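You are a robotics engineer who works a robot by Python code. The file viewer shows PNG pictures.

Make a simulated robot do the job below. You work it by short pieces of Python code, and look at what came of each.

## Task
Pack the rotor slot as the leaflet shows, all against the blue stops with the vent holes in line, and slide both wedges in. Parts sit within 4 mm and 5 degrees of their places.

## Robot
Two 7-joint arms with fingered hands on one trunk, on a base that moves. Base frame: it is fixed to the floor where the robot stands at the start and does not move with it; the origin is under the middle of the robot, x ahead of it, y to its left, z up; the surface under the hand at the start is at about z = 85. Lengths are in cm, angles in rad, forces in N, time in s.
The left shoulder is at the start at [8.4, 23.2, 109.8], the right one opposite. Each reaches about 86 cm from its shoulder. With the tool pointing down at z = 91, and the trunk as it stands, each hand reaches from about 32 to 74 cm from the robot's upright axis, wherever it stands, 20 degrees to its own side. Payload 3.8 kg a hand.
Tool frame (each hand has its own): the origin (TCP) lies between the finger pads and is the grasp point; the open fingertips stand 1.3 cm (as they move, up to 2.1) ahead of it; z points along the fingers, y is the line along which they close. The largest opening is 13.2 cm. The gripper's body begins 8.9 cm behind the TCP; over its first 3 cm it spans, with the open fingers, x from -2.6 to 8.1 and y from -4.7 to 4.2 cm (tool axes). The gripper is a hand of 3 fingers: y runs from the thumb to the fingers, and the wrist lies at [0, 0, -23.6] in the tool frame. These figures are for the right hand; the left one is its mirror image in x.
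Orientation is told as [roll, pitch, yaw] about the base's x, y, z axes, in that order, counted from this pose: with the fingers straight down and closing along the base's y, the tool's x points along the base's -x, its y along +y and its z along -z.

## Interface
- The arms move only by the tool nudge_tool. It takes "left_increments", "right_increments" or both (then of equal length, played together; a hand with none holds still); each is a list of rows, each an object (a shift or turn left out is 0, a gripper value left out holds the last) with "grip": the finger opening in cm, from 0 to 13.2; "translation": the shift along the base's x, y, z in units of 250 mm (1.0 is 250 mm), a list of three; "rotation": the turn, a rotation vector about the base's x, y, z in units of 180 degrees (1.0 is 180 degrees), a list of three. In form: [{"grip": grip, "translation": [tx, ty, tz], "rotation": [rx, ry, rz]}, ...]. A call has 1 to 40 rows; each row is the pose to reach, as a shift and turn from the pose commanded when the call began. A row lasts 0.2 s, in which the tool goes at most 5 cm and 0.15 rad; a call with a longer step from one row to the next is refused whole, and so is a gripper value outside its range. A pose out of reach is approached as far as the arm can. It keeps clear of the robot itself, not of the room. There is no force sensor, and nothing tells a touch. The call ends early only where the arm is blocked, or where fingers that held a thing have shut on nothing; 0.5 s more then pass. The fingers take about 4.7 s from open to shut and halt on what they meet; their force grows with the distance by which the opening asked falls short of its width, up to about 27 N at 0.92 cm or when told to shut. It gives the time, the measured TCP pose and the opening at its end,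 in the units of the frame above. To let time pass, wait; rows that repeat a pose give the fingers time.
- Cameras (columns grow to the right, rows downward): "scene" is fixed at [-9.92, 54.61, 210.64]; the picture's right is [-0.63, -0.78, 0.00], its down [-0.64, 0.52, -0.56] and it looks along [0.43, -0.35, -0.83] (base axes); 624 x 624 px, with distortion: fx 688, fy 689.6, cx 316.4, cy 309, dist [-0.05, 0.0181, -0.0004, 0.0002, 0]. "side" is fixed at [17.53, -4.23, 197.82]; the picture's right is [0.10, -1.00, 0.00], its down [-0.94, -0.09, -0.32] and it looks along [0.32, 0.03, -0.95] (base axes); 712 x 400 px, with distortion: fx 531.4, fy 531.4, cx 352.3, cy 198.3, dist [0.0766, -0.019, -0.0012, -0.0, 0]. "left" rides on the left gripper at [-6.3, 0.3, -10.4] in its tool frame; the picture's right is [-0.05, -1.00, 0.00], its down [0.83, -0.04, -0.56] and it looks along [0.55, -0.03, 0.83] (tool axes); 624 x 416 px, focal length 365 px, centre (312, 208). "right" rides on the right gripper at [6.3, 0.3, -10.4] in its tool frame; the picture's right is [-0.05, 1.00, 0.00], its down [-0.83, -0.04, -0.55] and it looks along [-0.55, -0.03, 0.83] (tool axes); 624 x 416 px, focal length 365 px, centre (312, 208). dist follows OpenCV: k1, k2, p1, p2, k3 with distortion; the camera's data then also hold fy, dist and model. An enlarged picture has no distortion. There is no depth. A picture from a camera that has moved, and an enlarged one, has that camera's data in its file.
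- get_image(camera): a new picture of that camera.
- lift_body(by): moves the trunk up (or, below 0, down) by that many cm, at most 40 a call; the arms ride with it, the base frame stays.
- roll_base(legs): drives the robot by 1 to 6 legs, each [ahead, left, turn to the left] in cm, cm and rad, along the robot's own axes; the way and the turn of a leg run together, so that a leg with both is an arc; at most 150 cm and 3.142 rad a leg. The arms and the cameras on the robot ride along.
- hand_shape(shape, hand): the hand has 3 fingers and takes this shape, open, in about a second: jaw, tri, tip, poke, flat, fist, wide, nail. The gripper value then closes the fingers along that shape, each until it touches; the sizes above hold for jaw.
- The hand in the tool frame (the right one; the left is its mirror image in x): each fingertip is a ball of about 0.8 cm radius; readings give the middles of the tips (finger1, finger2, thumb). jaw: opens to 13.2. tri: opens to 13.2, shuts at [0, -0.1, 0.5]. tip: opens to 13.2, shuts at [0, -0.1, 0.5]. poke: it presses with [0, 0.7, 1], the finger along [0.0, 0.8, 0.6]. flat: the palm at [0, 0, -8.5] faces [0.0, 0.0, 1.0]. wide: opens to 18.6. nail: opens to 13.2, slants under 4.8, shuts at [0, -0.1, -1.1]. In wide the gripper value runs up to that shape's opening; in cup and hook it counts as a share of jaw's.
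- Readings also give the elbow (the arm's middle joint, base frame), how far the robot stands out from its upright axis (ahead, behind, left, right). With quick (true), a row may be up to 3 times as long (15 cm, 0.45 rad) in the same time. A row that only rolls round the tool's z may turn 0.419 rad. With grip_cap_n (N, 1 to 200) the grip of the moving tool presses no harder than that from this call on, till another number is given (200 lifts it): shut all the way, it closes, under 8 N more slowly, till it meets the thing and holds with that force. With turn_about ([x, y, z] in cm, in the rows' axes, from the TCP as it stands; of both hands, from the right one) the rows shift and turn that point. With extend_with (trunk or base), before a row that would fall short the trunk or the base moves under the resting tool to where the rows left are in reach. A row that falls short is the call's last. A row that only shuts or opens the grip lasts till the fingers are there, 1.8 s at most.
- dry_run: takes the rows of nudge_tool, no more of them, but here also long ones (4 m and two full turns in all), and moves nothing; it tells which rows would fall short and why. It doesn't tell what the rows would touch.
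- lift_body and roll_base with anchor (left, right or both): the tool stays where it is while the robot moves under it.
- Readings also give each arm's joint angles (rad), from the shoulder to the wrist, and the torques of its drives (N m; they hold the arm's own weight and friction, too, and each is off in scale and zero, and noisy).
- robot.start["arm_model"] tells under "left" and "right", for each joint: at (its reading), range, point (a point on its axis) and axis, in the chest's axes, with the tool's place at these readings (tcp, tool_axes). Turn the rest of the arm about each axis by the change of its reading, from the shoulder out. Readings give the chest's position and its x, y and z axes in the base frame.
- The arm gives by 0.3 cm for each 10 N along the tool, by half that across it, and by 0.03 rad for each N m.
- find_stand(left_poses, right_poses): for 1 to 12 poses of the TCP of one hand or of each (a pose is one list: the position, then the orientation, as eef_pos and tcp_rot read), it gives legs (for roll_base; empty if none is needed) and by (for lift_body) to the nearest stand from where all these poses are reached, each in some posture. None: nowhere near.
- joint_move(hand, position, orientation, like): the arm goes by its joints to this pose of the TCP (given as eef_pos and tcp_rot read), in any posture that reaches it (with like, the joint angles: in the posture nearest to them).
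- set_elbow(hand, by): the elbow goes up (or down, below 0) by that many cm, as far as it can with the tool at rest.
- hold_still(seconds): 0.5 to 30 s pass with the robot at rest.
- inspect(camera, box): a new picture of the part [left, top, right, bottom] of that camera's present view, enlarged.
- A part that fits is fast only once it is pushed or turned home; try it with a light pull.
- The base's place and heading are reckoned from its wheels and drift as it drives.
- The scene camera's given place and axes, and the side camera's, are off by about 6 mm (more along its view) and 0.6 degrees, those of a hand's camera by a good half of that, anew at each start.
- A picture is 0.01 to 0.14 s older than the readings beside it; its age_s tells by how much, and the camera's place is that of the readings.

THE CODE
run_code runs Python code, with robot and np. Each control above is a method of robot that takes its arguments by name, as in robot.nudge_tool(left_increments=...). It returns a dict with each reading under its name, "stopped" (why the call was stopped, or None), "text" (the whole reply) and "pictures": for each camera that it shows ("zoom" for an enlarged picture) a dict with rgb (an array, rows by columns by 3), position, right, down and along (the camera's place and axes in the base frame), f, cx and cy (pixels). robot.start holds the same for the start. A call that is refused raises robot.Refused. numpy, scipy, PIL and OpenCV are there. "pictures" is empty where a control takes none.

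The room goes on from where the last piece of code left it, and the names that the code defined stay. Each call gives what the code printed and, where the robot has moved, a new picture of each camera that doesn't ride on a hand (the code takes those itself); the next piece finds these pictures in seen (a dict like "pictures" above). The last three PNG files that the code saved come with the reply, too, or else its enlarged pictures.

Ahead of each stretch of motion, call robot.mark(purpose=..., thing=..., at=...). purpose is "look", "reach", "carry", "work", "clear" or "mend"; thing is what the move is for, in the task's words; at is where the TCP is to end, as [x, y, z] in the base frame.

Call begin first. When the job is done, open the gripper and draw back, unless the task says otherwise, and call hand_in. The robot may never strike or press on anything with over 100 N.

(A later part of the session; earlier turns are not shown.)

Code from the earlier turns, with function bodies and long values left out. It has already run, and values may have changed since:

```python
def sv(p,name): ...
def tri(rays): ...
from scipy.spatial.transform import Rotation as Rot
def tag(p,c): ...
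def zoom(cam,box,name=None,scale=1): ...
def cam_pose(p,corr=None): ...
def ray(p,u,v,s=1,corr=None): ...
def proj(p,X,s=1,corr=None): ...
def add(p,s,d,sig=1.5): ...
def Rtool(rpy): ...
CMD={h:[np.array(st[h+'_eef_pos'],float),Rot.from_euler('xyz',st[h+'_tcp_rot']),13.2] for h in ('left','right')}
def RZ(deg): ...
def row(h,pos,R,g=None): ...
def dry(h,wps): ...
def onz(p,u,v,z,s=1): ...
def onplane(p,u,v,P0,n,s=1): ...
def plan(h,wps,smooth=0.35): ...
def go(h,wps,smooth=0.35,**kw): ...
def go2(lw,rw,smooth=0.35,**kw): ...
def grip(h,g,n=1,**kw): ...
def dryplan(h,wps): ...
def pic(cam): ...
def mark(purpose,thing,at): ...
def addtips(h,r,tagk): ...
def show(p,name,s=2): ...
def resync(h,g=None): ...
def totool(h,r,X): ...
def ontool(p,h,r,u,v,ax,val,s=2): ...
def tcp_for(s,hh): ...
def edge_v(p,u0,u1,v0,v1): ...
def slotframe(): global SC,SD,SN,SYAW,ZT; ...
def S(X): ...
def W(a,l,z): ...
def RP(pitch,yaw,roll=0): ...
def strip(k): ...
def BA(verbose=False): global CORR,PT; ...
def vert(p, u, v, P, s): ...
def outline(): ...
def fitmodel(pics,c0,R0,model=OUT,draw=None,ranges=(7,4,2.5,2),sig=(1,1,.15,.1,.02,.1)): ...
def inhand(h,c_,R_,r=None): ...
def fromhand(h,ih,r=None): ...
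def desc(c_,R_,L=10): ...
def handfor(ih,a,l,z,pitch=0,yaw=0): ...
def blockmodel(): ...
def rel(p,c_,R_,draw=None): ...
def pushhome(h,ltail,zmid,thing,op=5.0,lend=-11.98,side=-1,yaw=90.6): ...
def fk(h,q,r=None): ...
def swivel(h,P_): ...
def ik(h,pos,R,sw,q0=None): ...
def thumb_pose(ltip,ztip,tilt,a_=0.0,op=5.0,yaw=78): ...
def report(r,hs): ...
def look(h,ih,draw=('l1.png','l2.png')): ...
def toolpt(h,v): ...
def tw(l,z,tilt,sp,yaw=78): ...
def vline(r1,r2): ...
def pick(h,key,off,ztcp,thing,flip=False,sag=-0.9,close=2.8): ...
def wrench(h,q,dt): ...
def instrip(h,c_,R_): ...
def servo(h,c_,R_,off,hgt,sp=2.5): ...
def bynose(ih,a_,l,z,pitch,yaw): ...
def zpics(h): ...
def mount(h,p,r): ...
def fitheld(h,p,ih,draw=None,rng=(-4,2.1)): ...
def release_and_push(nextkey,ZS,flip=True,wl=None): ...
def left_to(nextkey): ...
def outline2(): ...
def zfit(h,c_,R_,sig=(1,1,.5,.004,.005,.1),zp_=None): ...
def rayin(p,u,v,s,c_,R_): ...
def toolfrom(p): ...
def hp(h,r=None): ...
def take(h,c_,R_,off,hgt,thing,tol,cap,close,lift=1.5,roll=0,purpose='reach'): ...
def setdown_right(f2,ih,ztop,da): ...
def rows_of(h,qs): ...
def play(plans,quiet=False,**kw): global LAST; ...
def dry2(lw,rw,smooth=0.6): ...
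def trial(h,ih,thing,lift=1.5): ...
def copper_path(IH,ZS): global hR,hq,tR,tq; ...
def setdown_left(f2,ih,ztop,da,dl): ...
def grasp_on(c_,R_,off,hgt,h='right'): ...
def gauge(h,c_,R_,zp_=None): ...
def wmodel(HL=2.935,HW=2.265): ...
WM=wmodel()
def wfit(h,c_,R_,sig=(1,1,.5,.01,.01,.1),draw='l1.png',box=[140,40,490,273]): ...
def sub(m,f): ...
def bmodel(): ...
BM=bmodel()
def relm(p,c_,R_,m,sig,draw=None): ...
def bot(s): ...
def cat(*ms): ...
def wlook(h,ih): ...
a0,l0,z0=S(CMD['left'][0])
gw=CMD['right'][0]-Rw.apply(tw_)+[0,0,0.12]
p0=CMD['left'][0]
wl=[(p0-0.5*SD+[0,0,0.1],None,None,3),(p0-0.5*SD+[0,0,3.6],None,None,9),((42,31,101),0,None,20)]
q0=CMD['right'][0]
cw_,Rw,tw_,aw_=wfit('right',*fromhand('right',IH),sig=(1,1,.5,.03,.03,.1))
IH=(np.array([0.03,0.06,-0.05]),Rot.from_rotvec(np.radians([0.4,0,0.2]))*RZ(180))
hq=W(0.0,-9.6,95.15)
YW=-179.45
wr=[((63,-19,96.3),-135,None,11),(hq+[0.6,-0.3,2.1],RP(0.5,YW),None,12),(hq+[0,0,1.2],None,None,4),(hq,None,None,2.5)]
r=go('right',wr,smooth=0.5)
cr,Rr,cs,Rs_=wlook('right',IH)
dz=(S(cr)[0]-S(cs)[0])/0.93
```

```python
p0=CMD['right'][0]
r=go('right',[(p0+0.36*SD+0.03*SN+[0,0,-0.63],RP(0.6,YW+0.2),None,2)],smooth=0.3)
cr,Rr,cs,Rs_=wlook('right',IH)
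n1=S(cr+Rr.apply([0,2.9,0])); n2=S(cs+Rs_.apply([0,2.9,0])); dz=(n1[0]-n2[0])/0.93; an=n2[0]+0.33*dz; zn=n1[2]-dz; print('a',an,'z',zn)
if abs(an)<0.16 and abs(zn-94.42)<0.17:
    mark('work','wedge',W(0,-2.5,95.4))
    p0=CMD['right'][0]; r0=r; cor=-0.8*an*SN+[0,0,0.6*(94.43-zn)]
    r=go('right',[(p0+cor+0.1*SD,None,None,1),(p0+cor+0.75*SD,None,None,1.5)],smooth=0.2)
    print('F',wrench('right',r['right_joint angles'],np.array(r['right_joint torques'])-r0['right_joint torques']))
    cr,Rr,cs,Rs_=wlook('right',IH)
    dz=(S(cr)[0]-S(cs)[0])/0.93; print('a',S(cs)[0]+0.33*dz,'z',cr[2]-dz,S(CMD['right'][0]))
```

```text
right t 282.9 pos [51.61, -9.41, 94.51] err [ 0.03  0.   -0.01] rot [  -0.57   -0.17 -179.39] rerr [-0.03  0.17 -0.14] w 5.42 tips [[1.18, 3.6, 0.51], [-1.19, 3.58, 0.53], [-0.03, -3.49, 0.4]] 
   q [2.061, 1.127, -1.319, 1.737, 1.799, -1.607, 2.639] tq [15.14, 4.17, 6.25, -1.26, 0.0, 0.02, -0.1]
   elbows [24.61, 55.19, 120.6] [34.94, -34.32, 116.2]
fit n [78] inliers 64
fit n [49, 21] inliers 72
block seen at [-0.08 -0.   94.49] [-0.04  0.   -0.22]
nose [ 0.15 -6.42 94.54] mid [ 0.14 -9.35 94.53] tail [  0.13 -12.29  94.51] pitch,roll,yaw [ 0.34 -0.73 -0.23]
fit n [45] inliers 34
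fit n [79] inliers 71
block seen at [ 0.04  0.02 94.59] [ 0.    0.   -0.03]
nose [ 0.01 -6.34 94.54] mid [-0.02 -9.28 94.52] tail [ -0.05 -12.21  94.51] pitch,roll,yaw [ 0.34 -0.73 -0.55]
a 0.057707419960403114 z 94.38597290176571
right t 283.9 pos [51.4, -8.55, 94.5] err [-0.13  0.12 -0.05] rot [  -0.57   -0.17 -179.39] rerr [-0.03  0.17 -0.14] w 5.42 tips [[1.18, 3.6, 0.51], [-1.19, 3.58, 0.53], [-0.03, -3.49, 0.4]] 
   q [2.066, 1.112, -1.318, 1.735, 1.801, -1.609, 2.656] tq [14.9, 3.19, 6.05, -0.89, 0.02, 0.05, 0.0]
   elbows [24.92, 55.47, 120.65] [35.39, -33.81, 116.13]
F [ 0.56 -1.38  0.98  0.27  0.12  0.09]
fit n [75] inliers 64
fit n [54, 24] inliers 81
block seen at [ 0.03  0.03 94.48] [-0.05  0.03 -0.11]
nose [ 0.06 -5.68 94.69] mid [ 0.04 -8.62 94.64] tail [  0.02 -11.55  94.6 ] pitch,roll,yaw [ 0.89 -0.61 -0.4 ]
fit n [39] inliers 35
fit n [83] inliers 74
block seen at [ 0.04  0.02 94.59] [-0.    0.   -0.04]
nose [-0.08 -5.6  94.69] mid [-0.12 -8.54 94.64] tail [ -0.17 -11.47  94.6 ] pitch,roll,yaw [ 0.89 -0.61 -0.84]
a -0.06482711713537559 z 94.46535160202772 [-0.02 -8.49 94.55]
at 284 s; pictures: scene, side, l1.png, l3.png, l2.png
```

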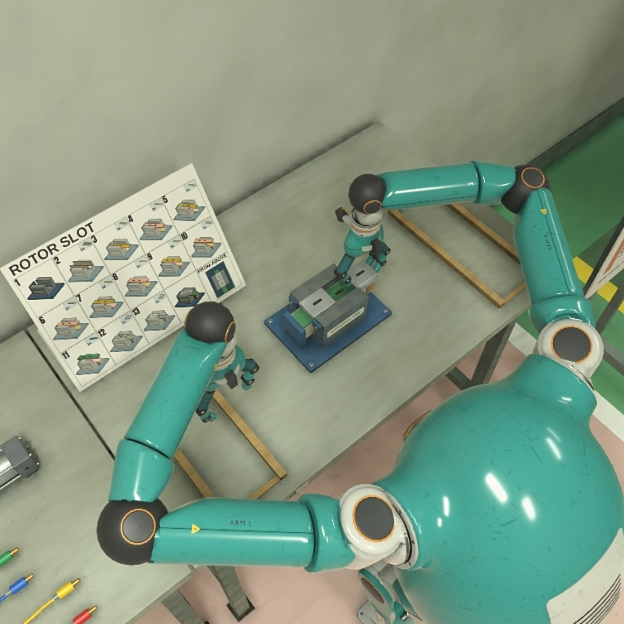

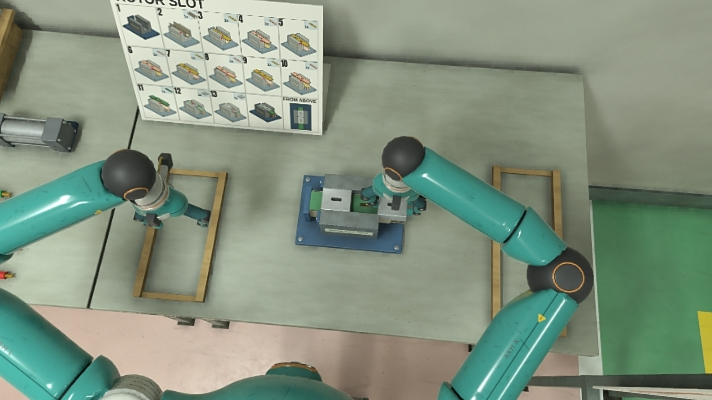

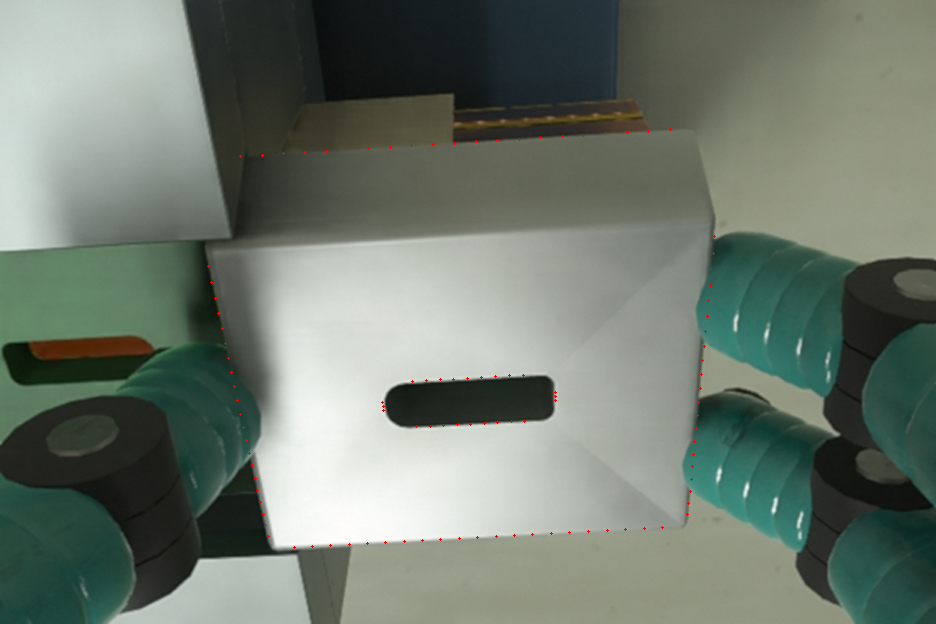

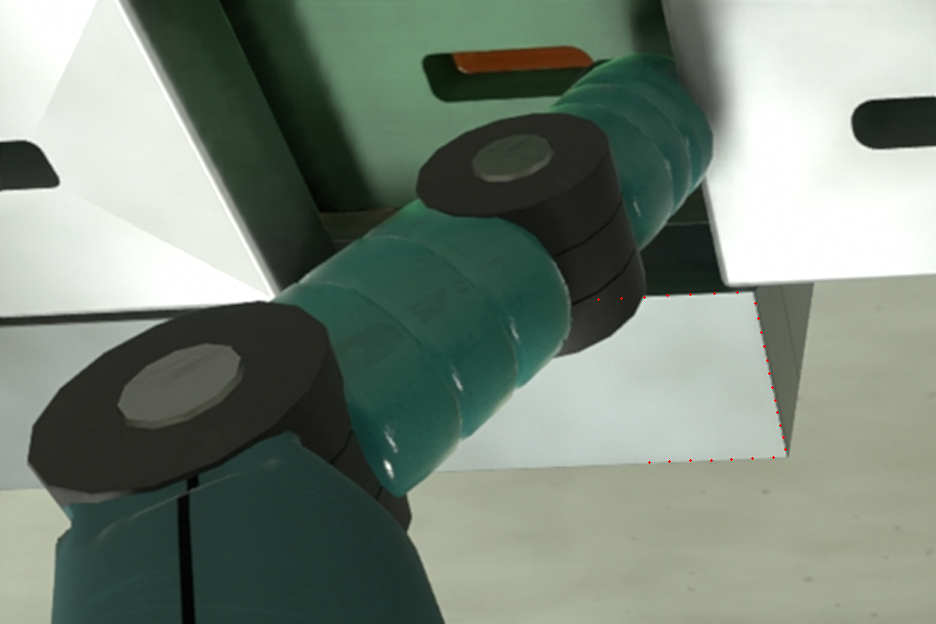

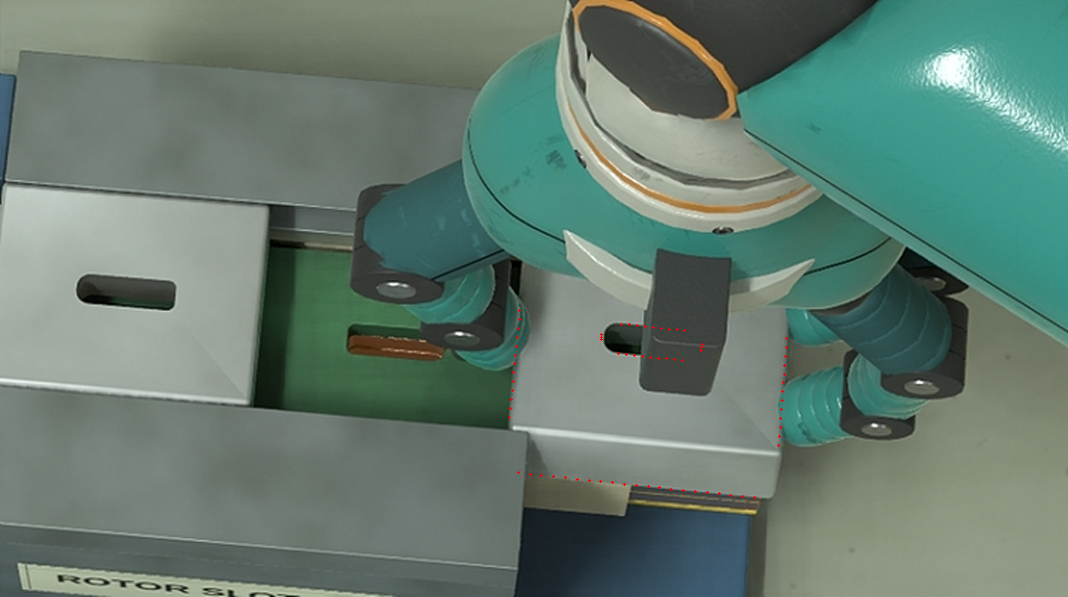

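```python
a0,l0,z0=S(CMD['right'][0]); a0+=0.04; r0=r
wr=[(W(a0,-7.1,z0-0.05),None,None,2.5),(W(a0,-6.6,z0-0.05),None,6.4,1),(W(a0,-6.1,z0+0.78),RP(12,YW+0.2),None,2),(W(a0,-3.3,z0+0.78),None,None,4),(W(a0,-2.6,z0+0.78),None,None,2)]
assert dry2(None,wr,0.3)
r=go('right',wr,smooth=0.3)
print('F',wrench('right',r['right_joint angles'],np.array(r['right_joint torques'])-r0['right_joint torques']))
show(pic('right'),'l1.png',1.5); zoom('side',[295,165,415,232],'l2.png',1.5)
```

```text
15 ['every row is in reach']
right t 287.3 pos [51.53, -2.74, 95.3] err [ 0.04  0.04 -0.03] rot [ -11.8    -0.11 -179.39] rerr [-0.2   0.12 -0.14] w 6.46 tips [[1.13, 4.18, 0.54], [-1.22, 4.12, 0.48], [-0.05, -4.11, 0.41]] 
   q [2.023, 1.066, -1.236, 1.719, 1.852, -1.484, 2.686] tq [15.51, 3.15, 6.45, -1.0, 0.15, 0.51, -0.05]
   elbows [24.92, 55.47, 120.65] [36.17, -33.04, 114.99]
F [-0.64 -1.08 -0.45 -0.19 -0.06 -0.06]
at 287 s; pictures: scene, side, l1.png, l2.png
```

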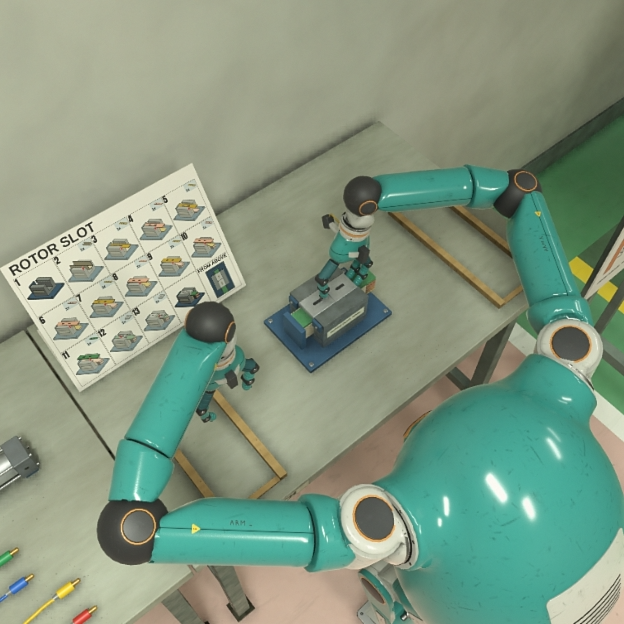

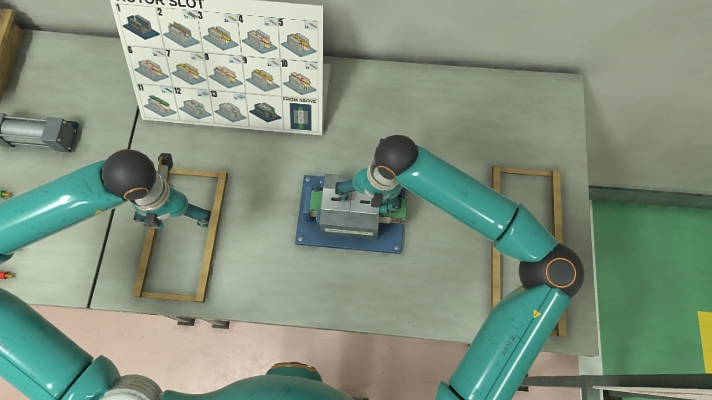

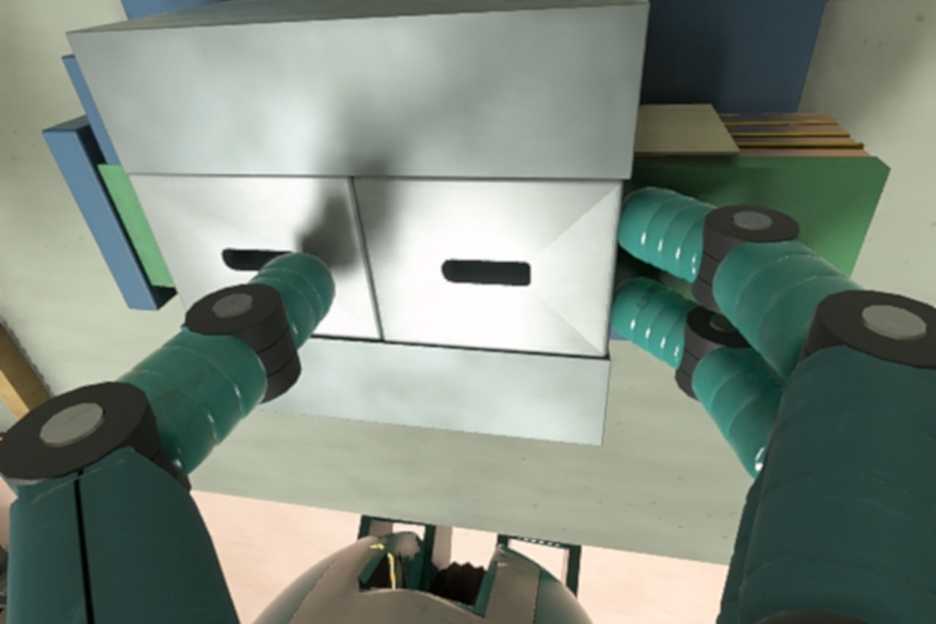

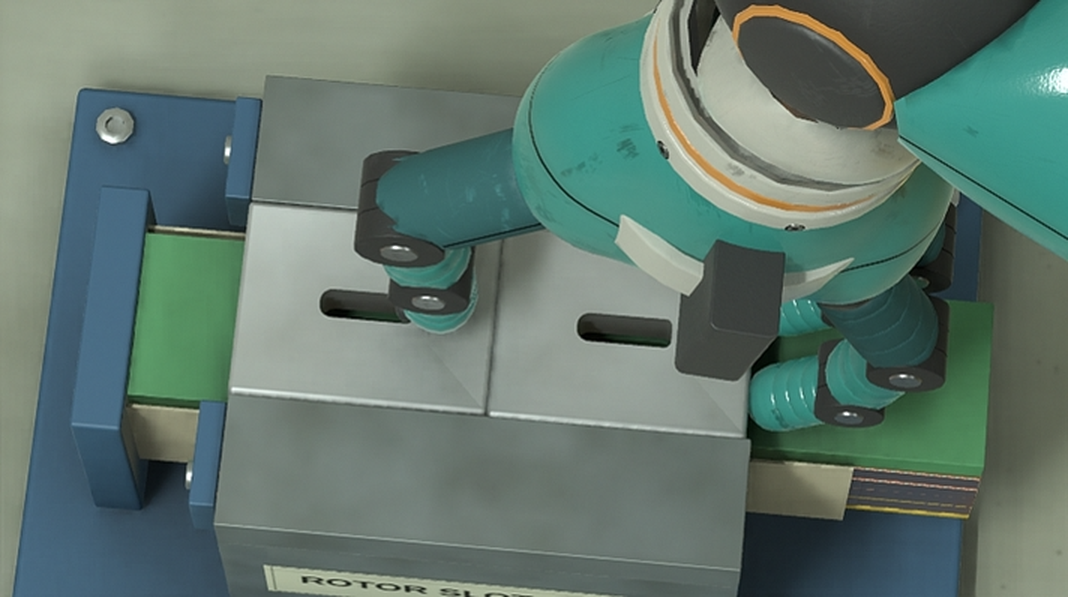

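```python
p0=CMD['right'][0]
wr=[(p0-0.35*SD+[0,0,0.35],None,None,2.5),(p0-1.0*SD+[0,0,3.8],None,None,9),((45,-24,102),-150,8.0,18)]
assert dry2(None,wr,0.3)
mark('clear','wedge',(45,-24,102))
r=go('right',wr,smooth=0.3)
ps=zoom('side',[290,165,415,255],'l1.png',1.6); pc=zoom('scene',[258,255,398,375],'l2.png',1.8)
for nm,l_ in (('wedge1',3.03),('wedge2',-2.9)):
    cs,Rs_=fitmodel([ps],W(0,l_,94.45),RZ(SYAW-90),WM,sig=(1,1,.002,.0002,.0002,.05),ranges=(5,3,2)); print(nm); desc(*relm([ps],cs,Rs_,BM,(.3,.3,.002,.0003,.0003,.01)),2.95)
```

```text
11 ['every row is in reach']
right t 289.9 pos [45.01, -23.89, 101.99] err [ 0.01  0.11 -0.01] rot [  -0.06   -0.11 -149.83] rerr [-0.01  0.13  0.17] w 7.88 tips [[1.26, 4.76, 0.55], [-1.2, 4.86, 0.53], [0.07, -4.91, 0.48]] 
   q [2.042, 1.583, -1.155, 1.915, 1.934, -1.789, 1.908] tq [10.48, 2.1, 5.49, -2.14, -0.01, -0.13, -0.01]
   elbows [24.81, 55.35, 120.33] [24.38, -44.12, 118.36]
fit n [95] inliers 73
wedge1
fit n [160] inliers 118
block seen at [ 0.01  0.02 94.59] [ 0.   -0.52  0.04]
nose [ 0.08  6.02 94.45] mid [ 0.08  3.07 94.45] tail [ 0.08  0.12 94.45] pitch,roll,yaw [-0.   -0.52  0.02]
fit n [100] inliers 72
wedge2
fit n [160] inliers 118
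block seen at [ 0.01  0.02 94.59] [ 0.   -0.52  0.04]
nose [ 0.08  0.03 94.45] mid [ 0.05 -2.92 94.45] tail [ 0.03 -5.87 94.45] pitch,roll,yaw [-0.   -0.52 -0.4 ]
at 290 s; pictures: scene, side, l1.png, l2.png
```

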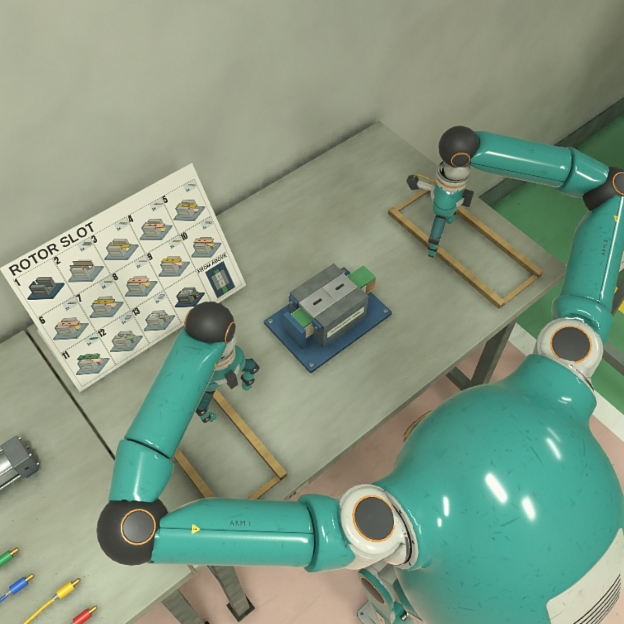

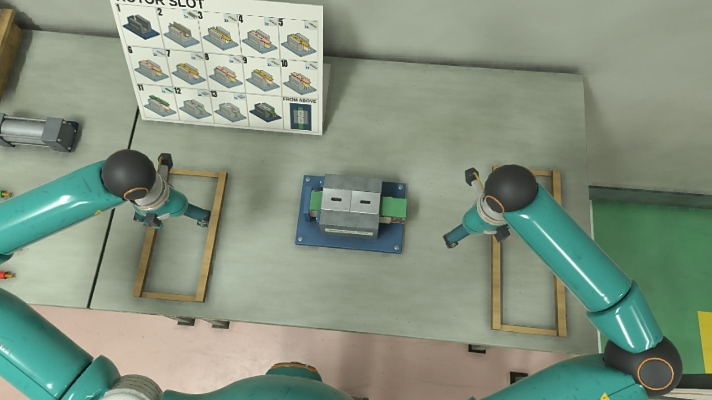

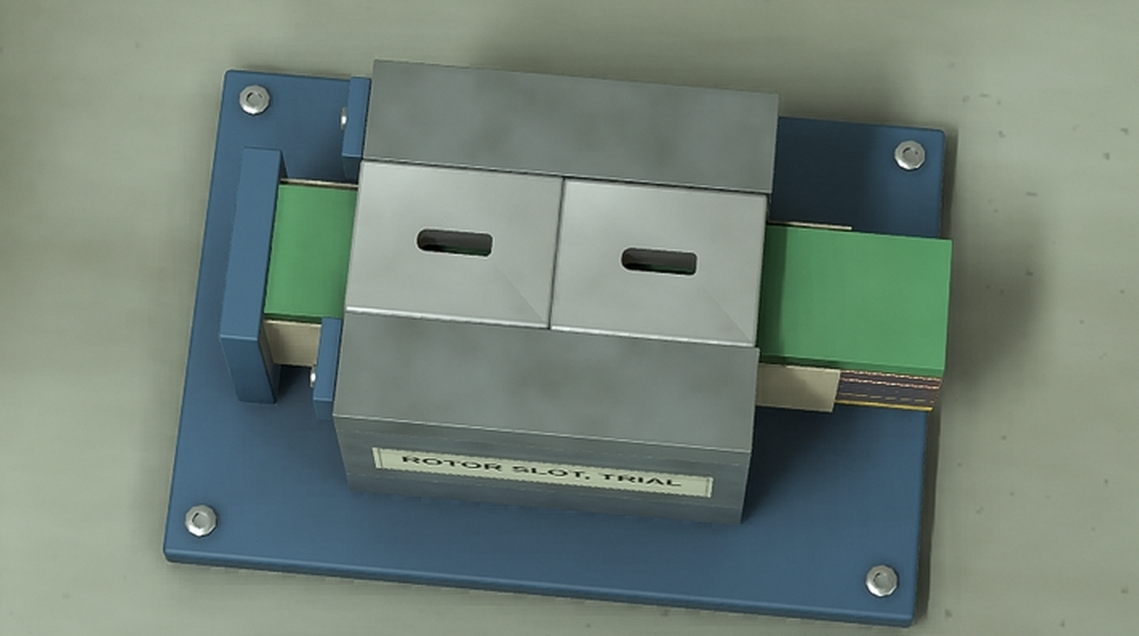

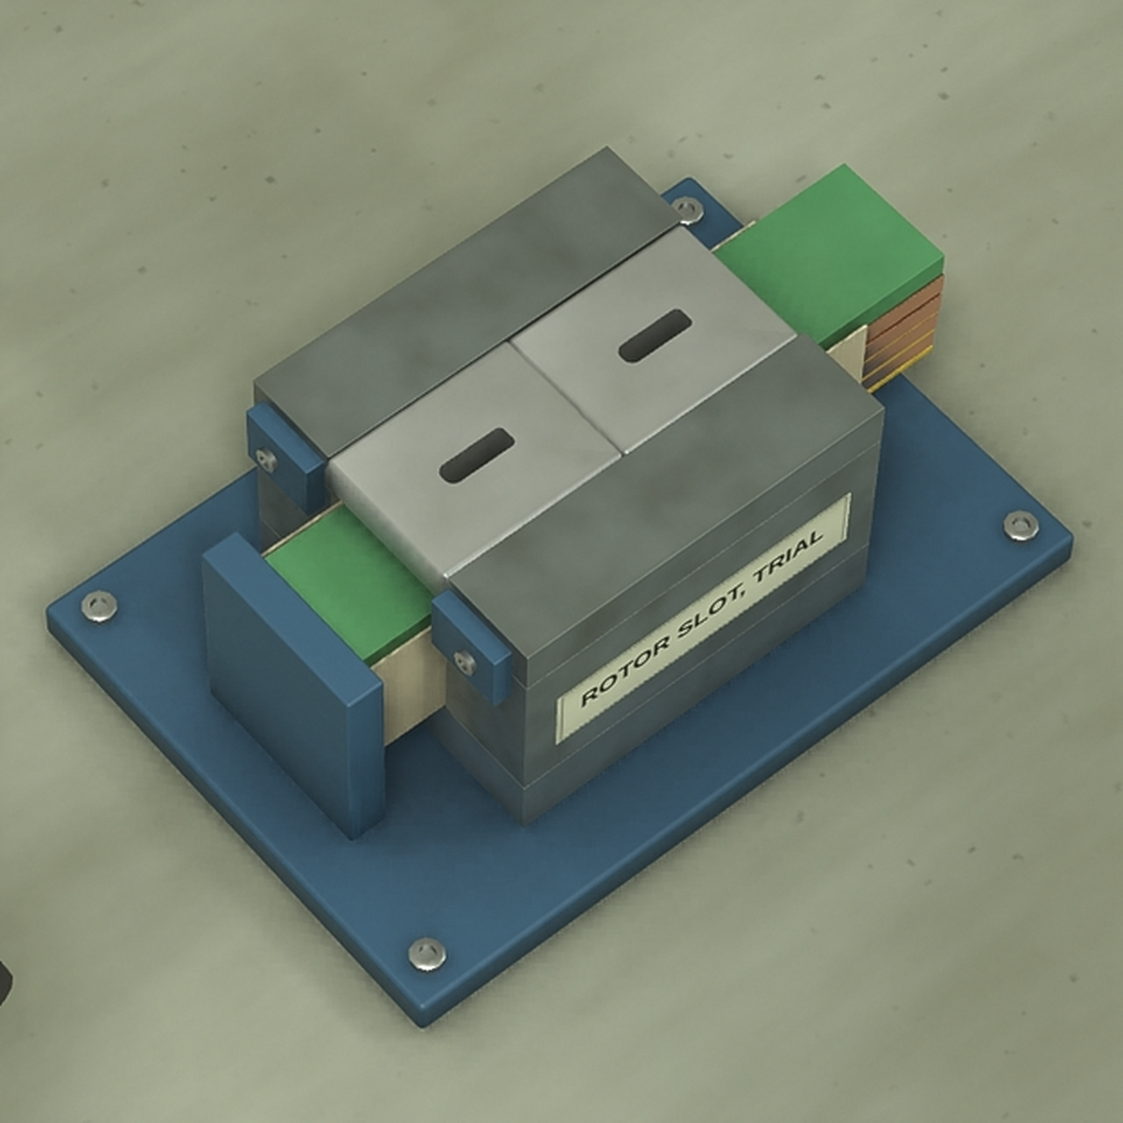

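Request:
hand_in()

```text
Handed in.
```

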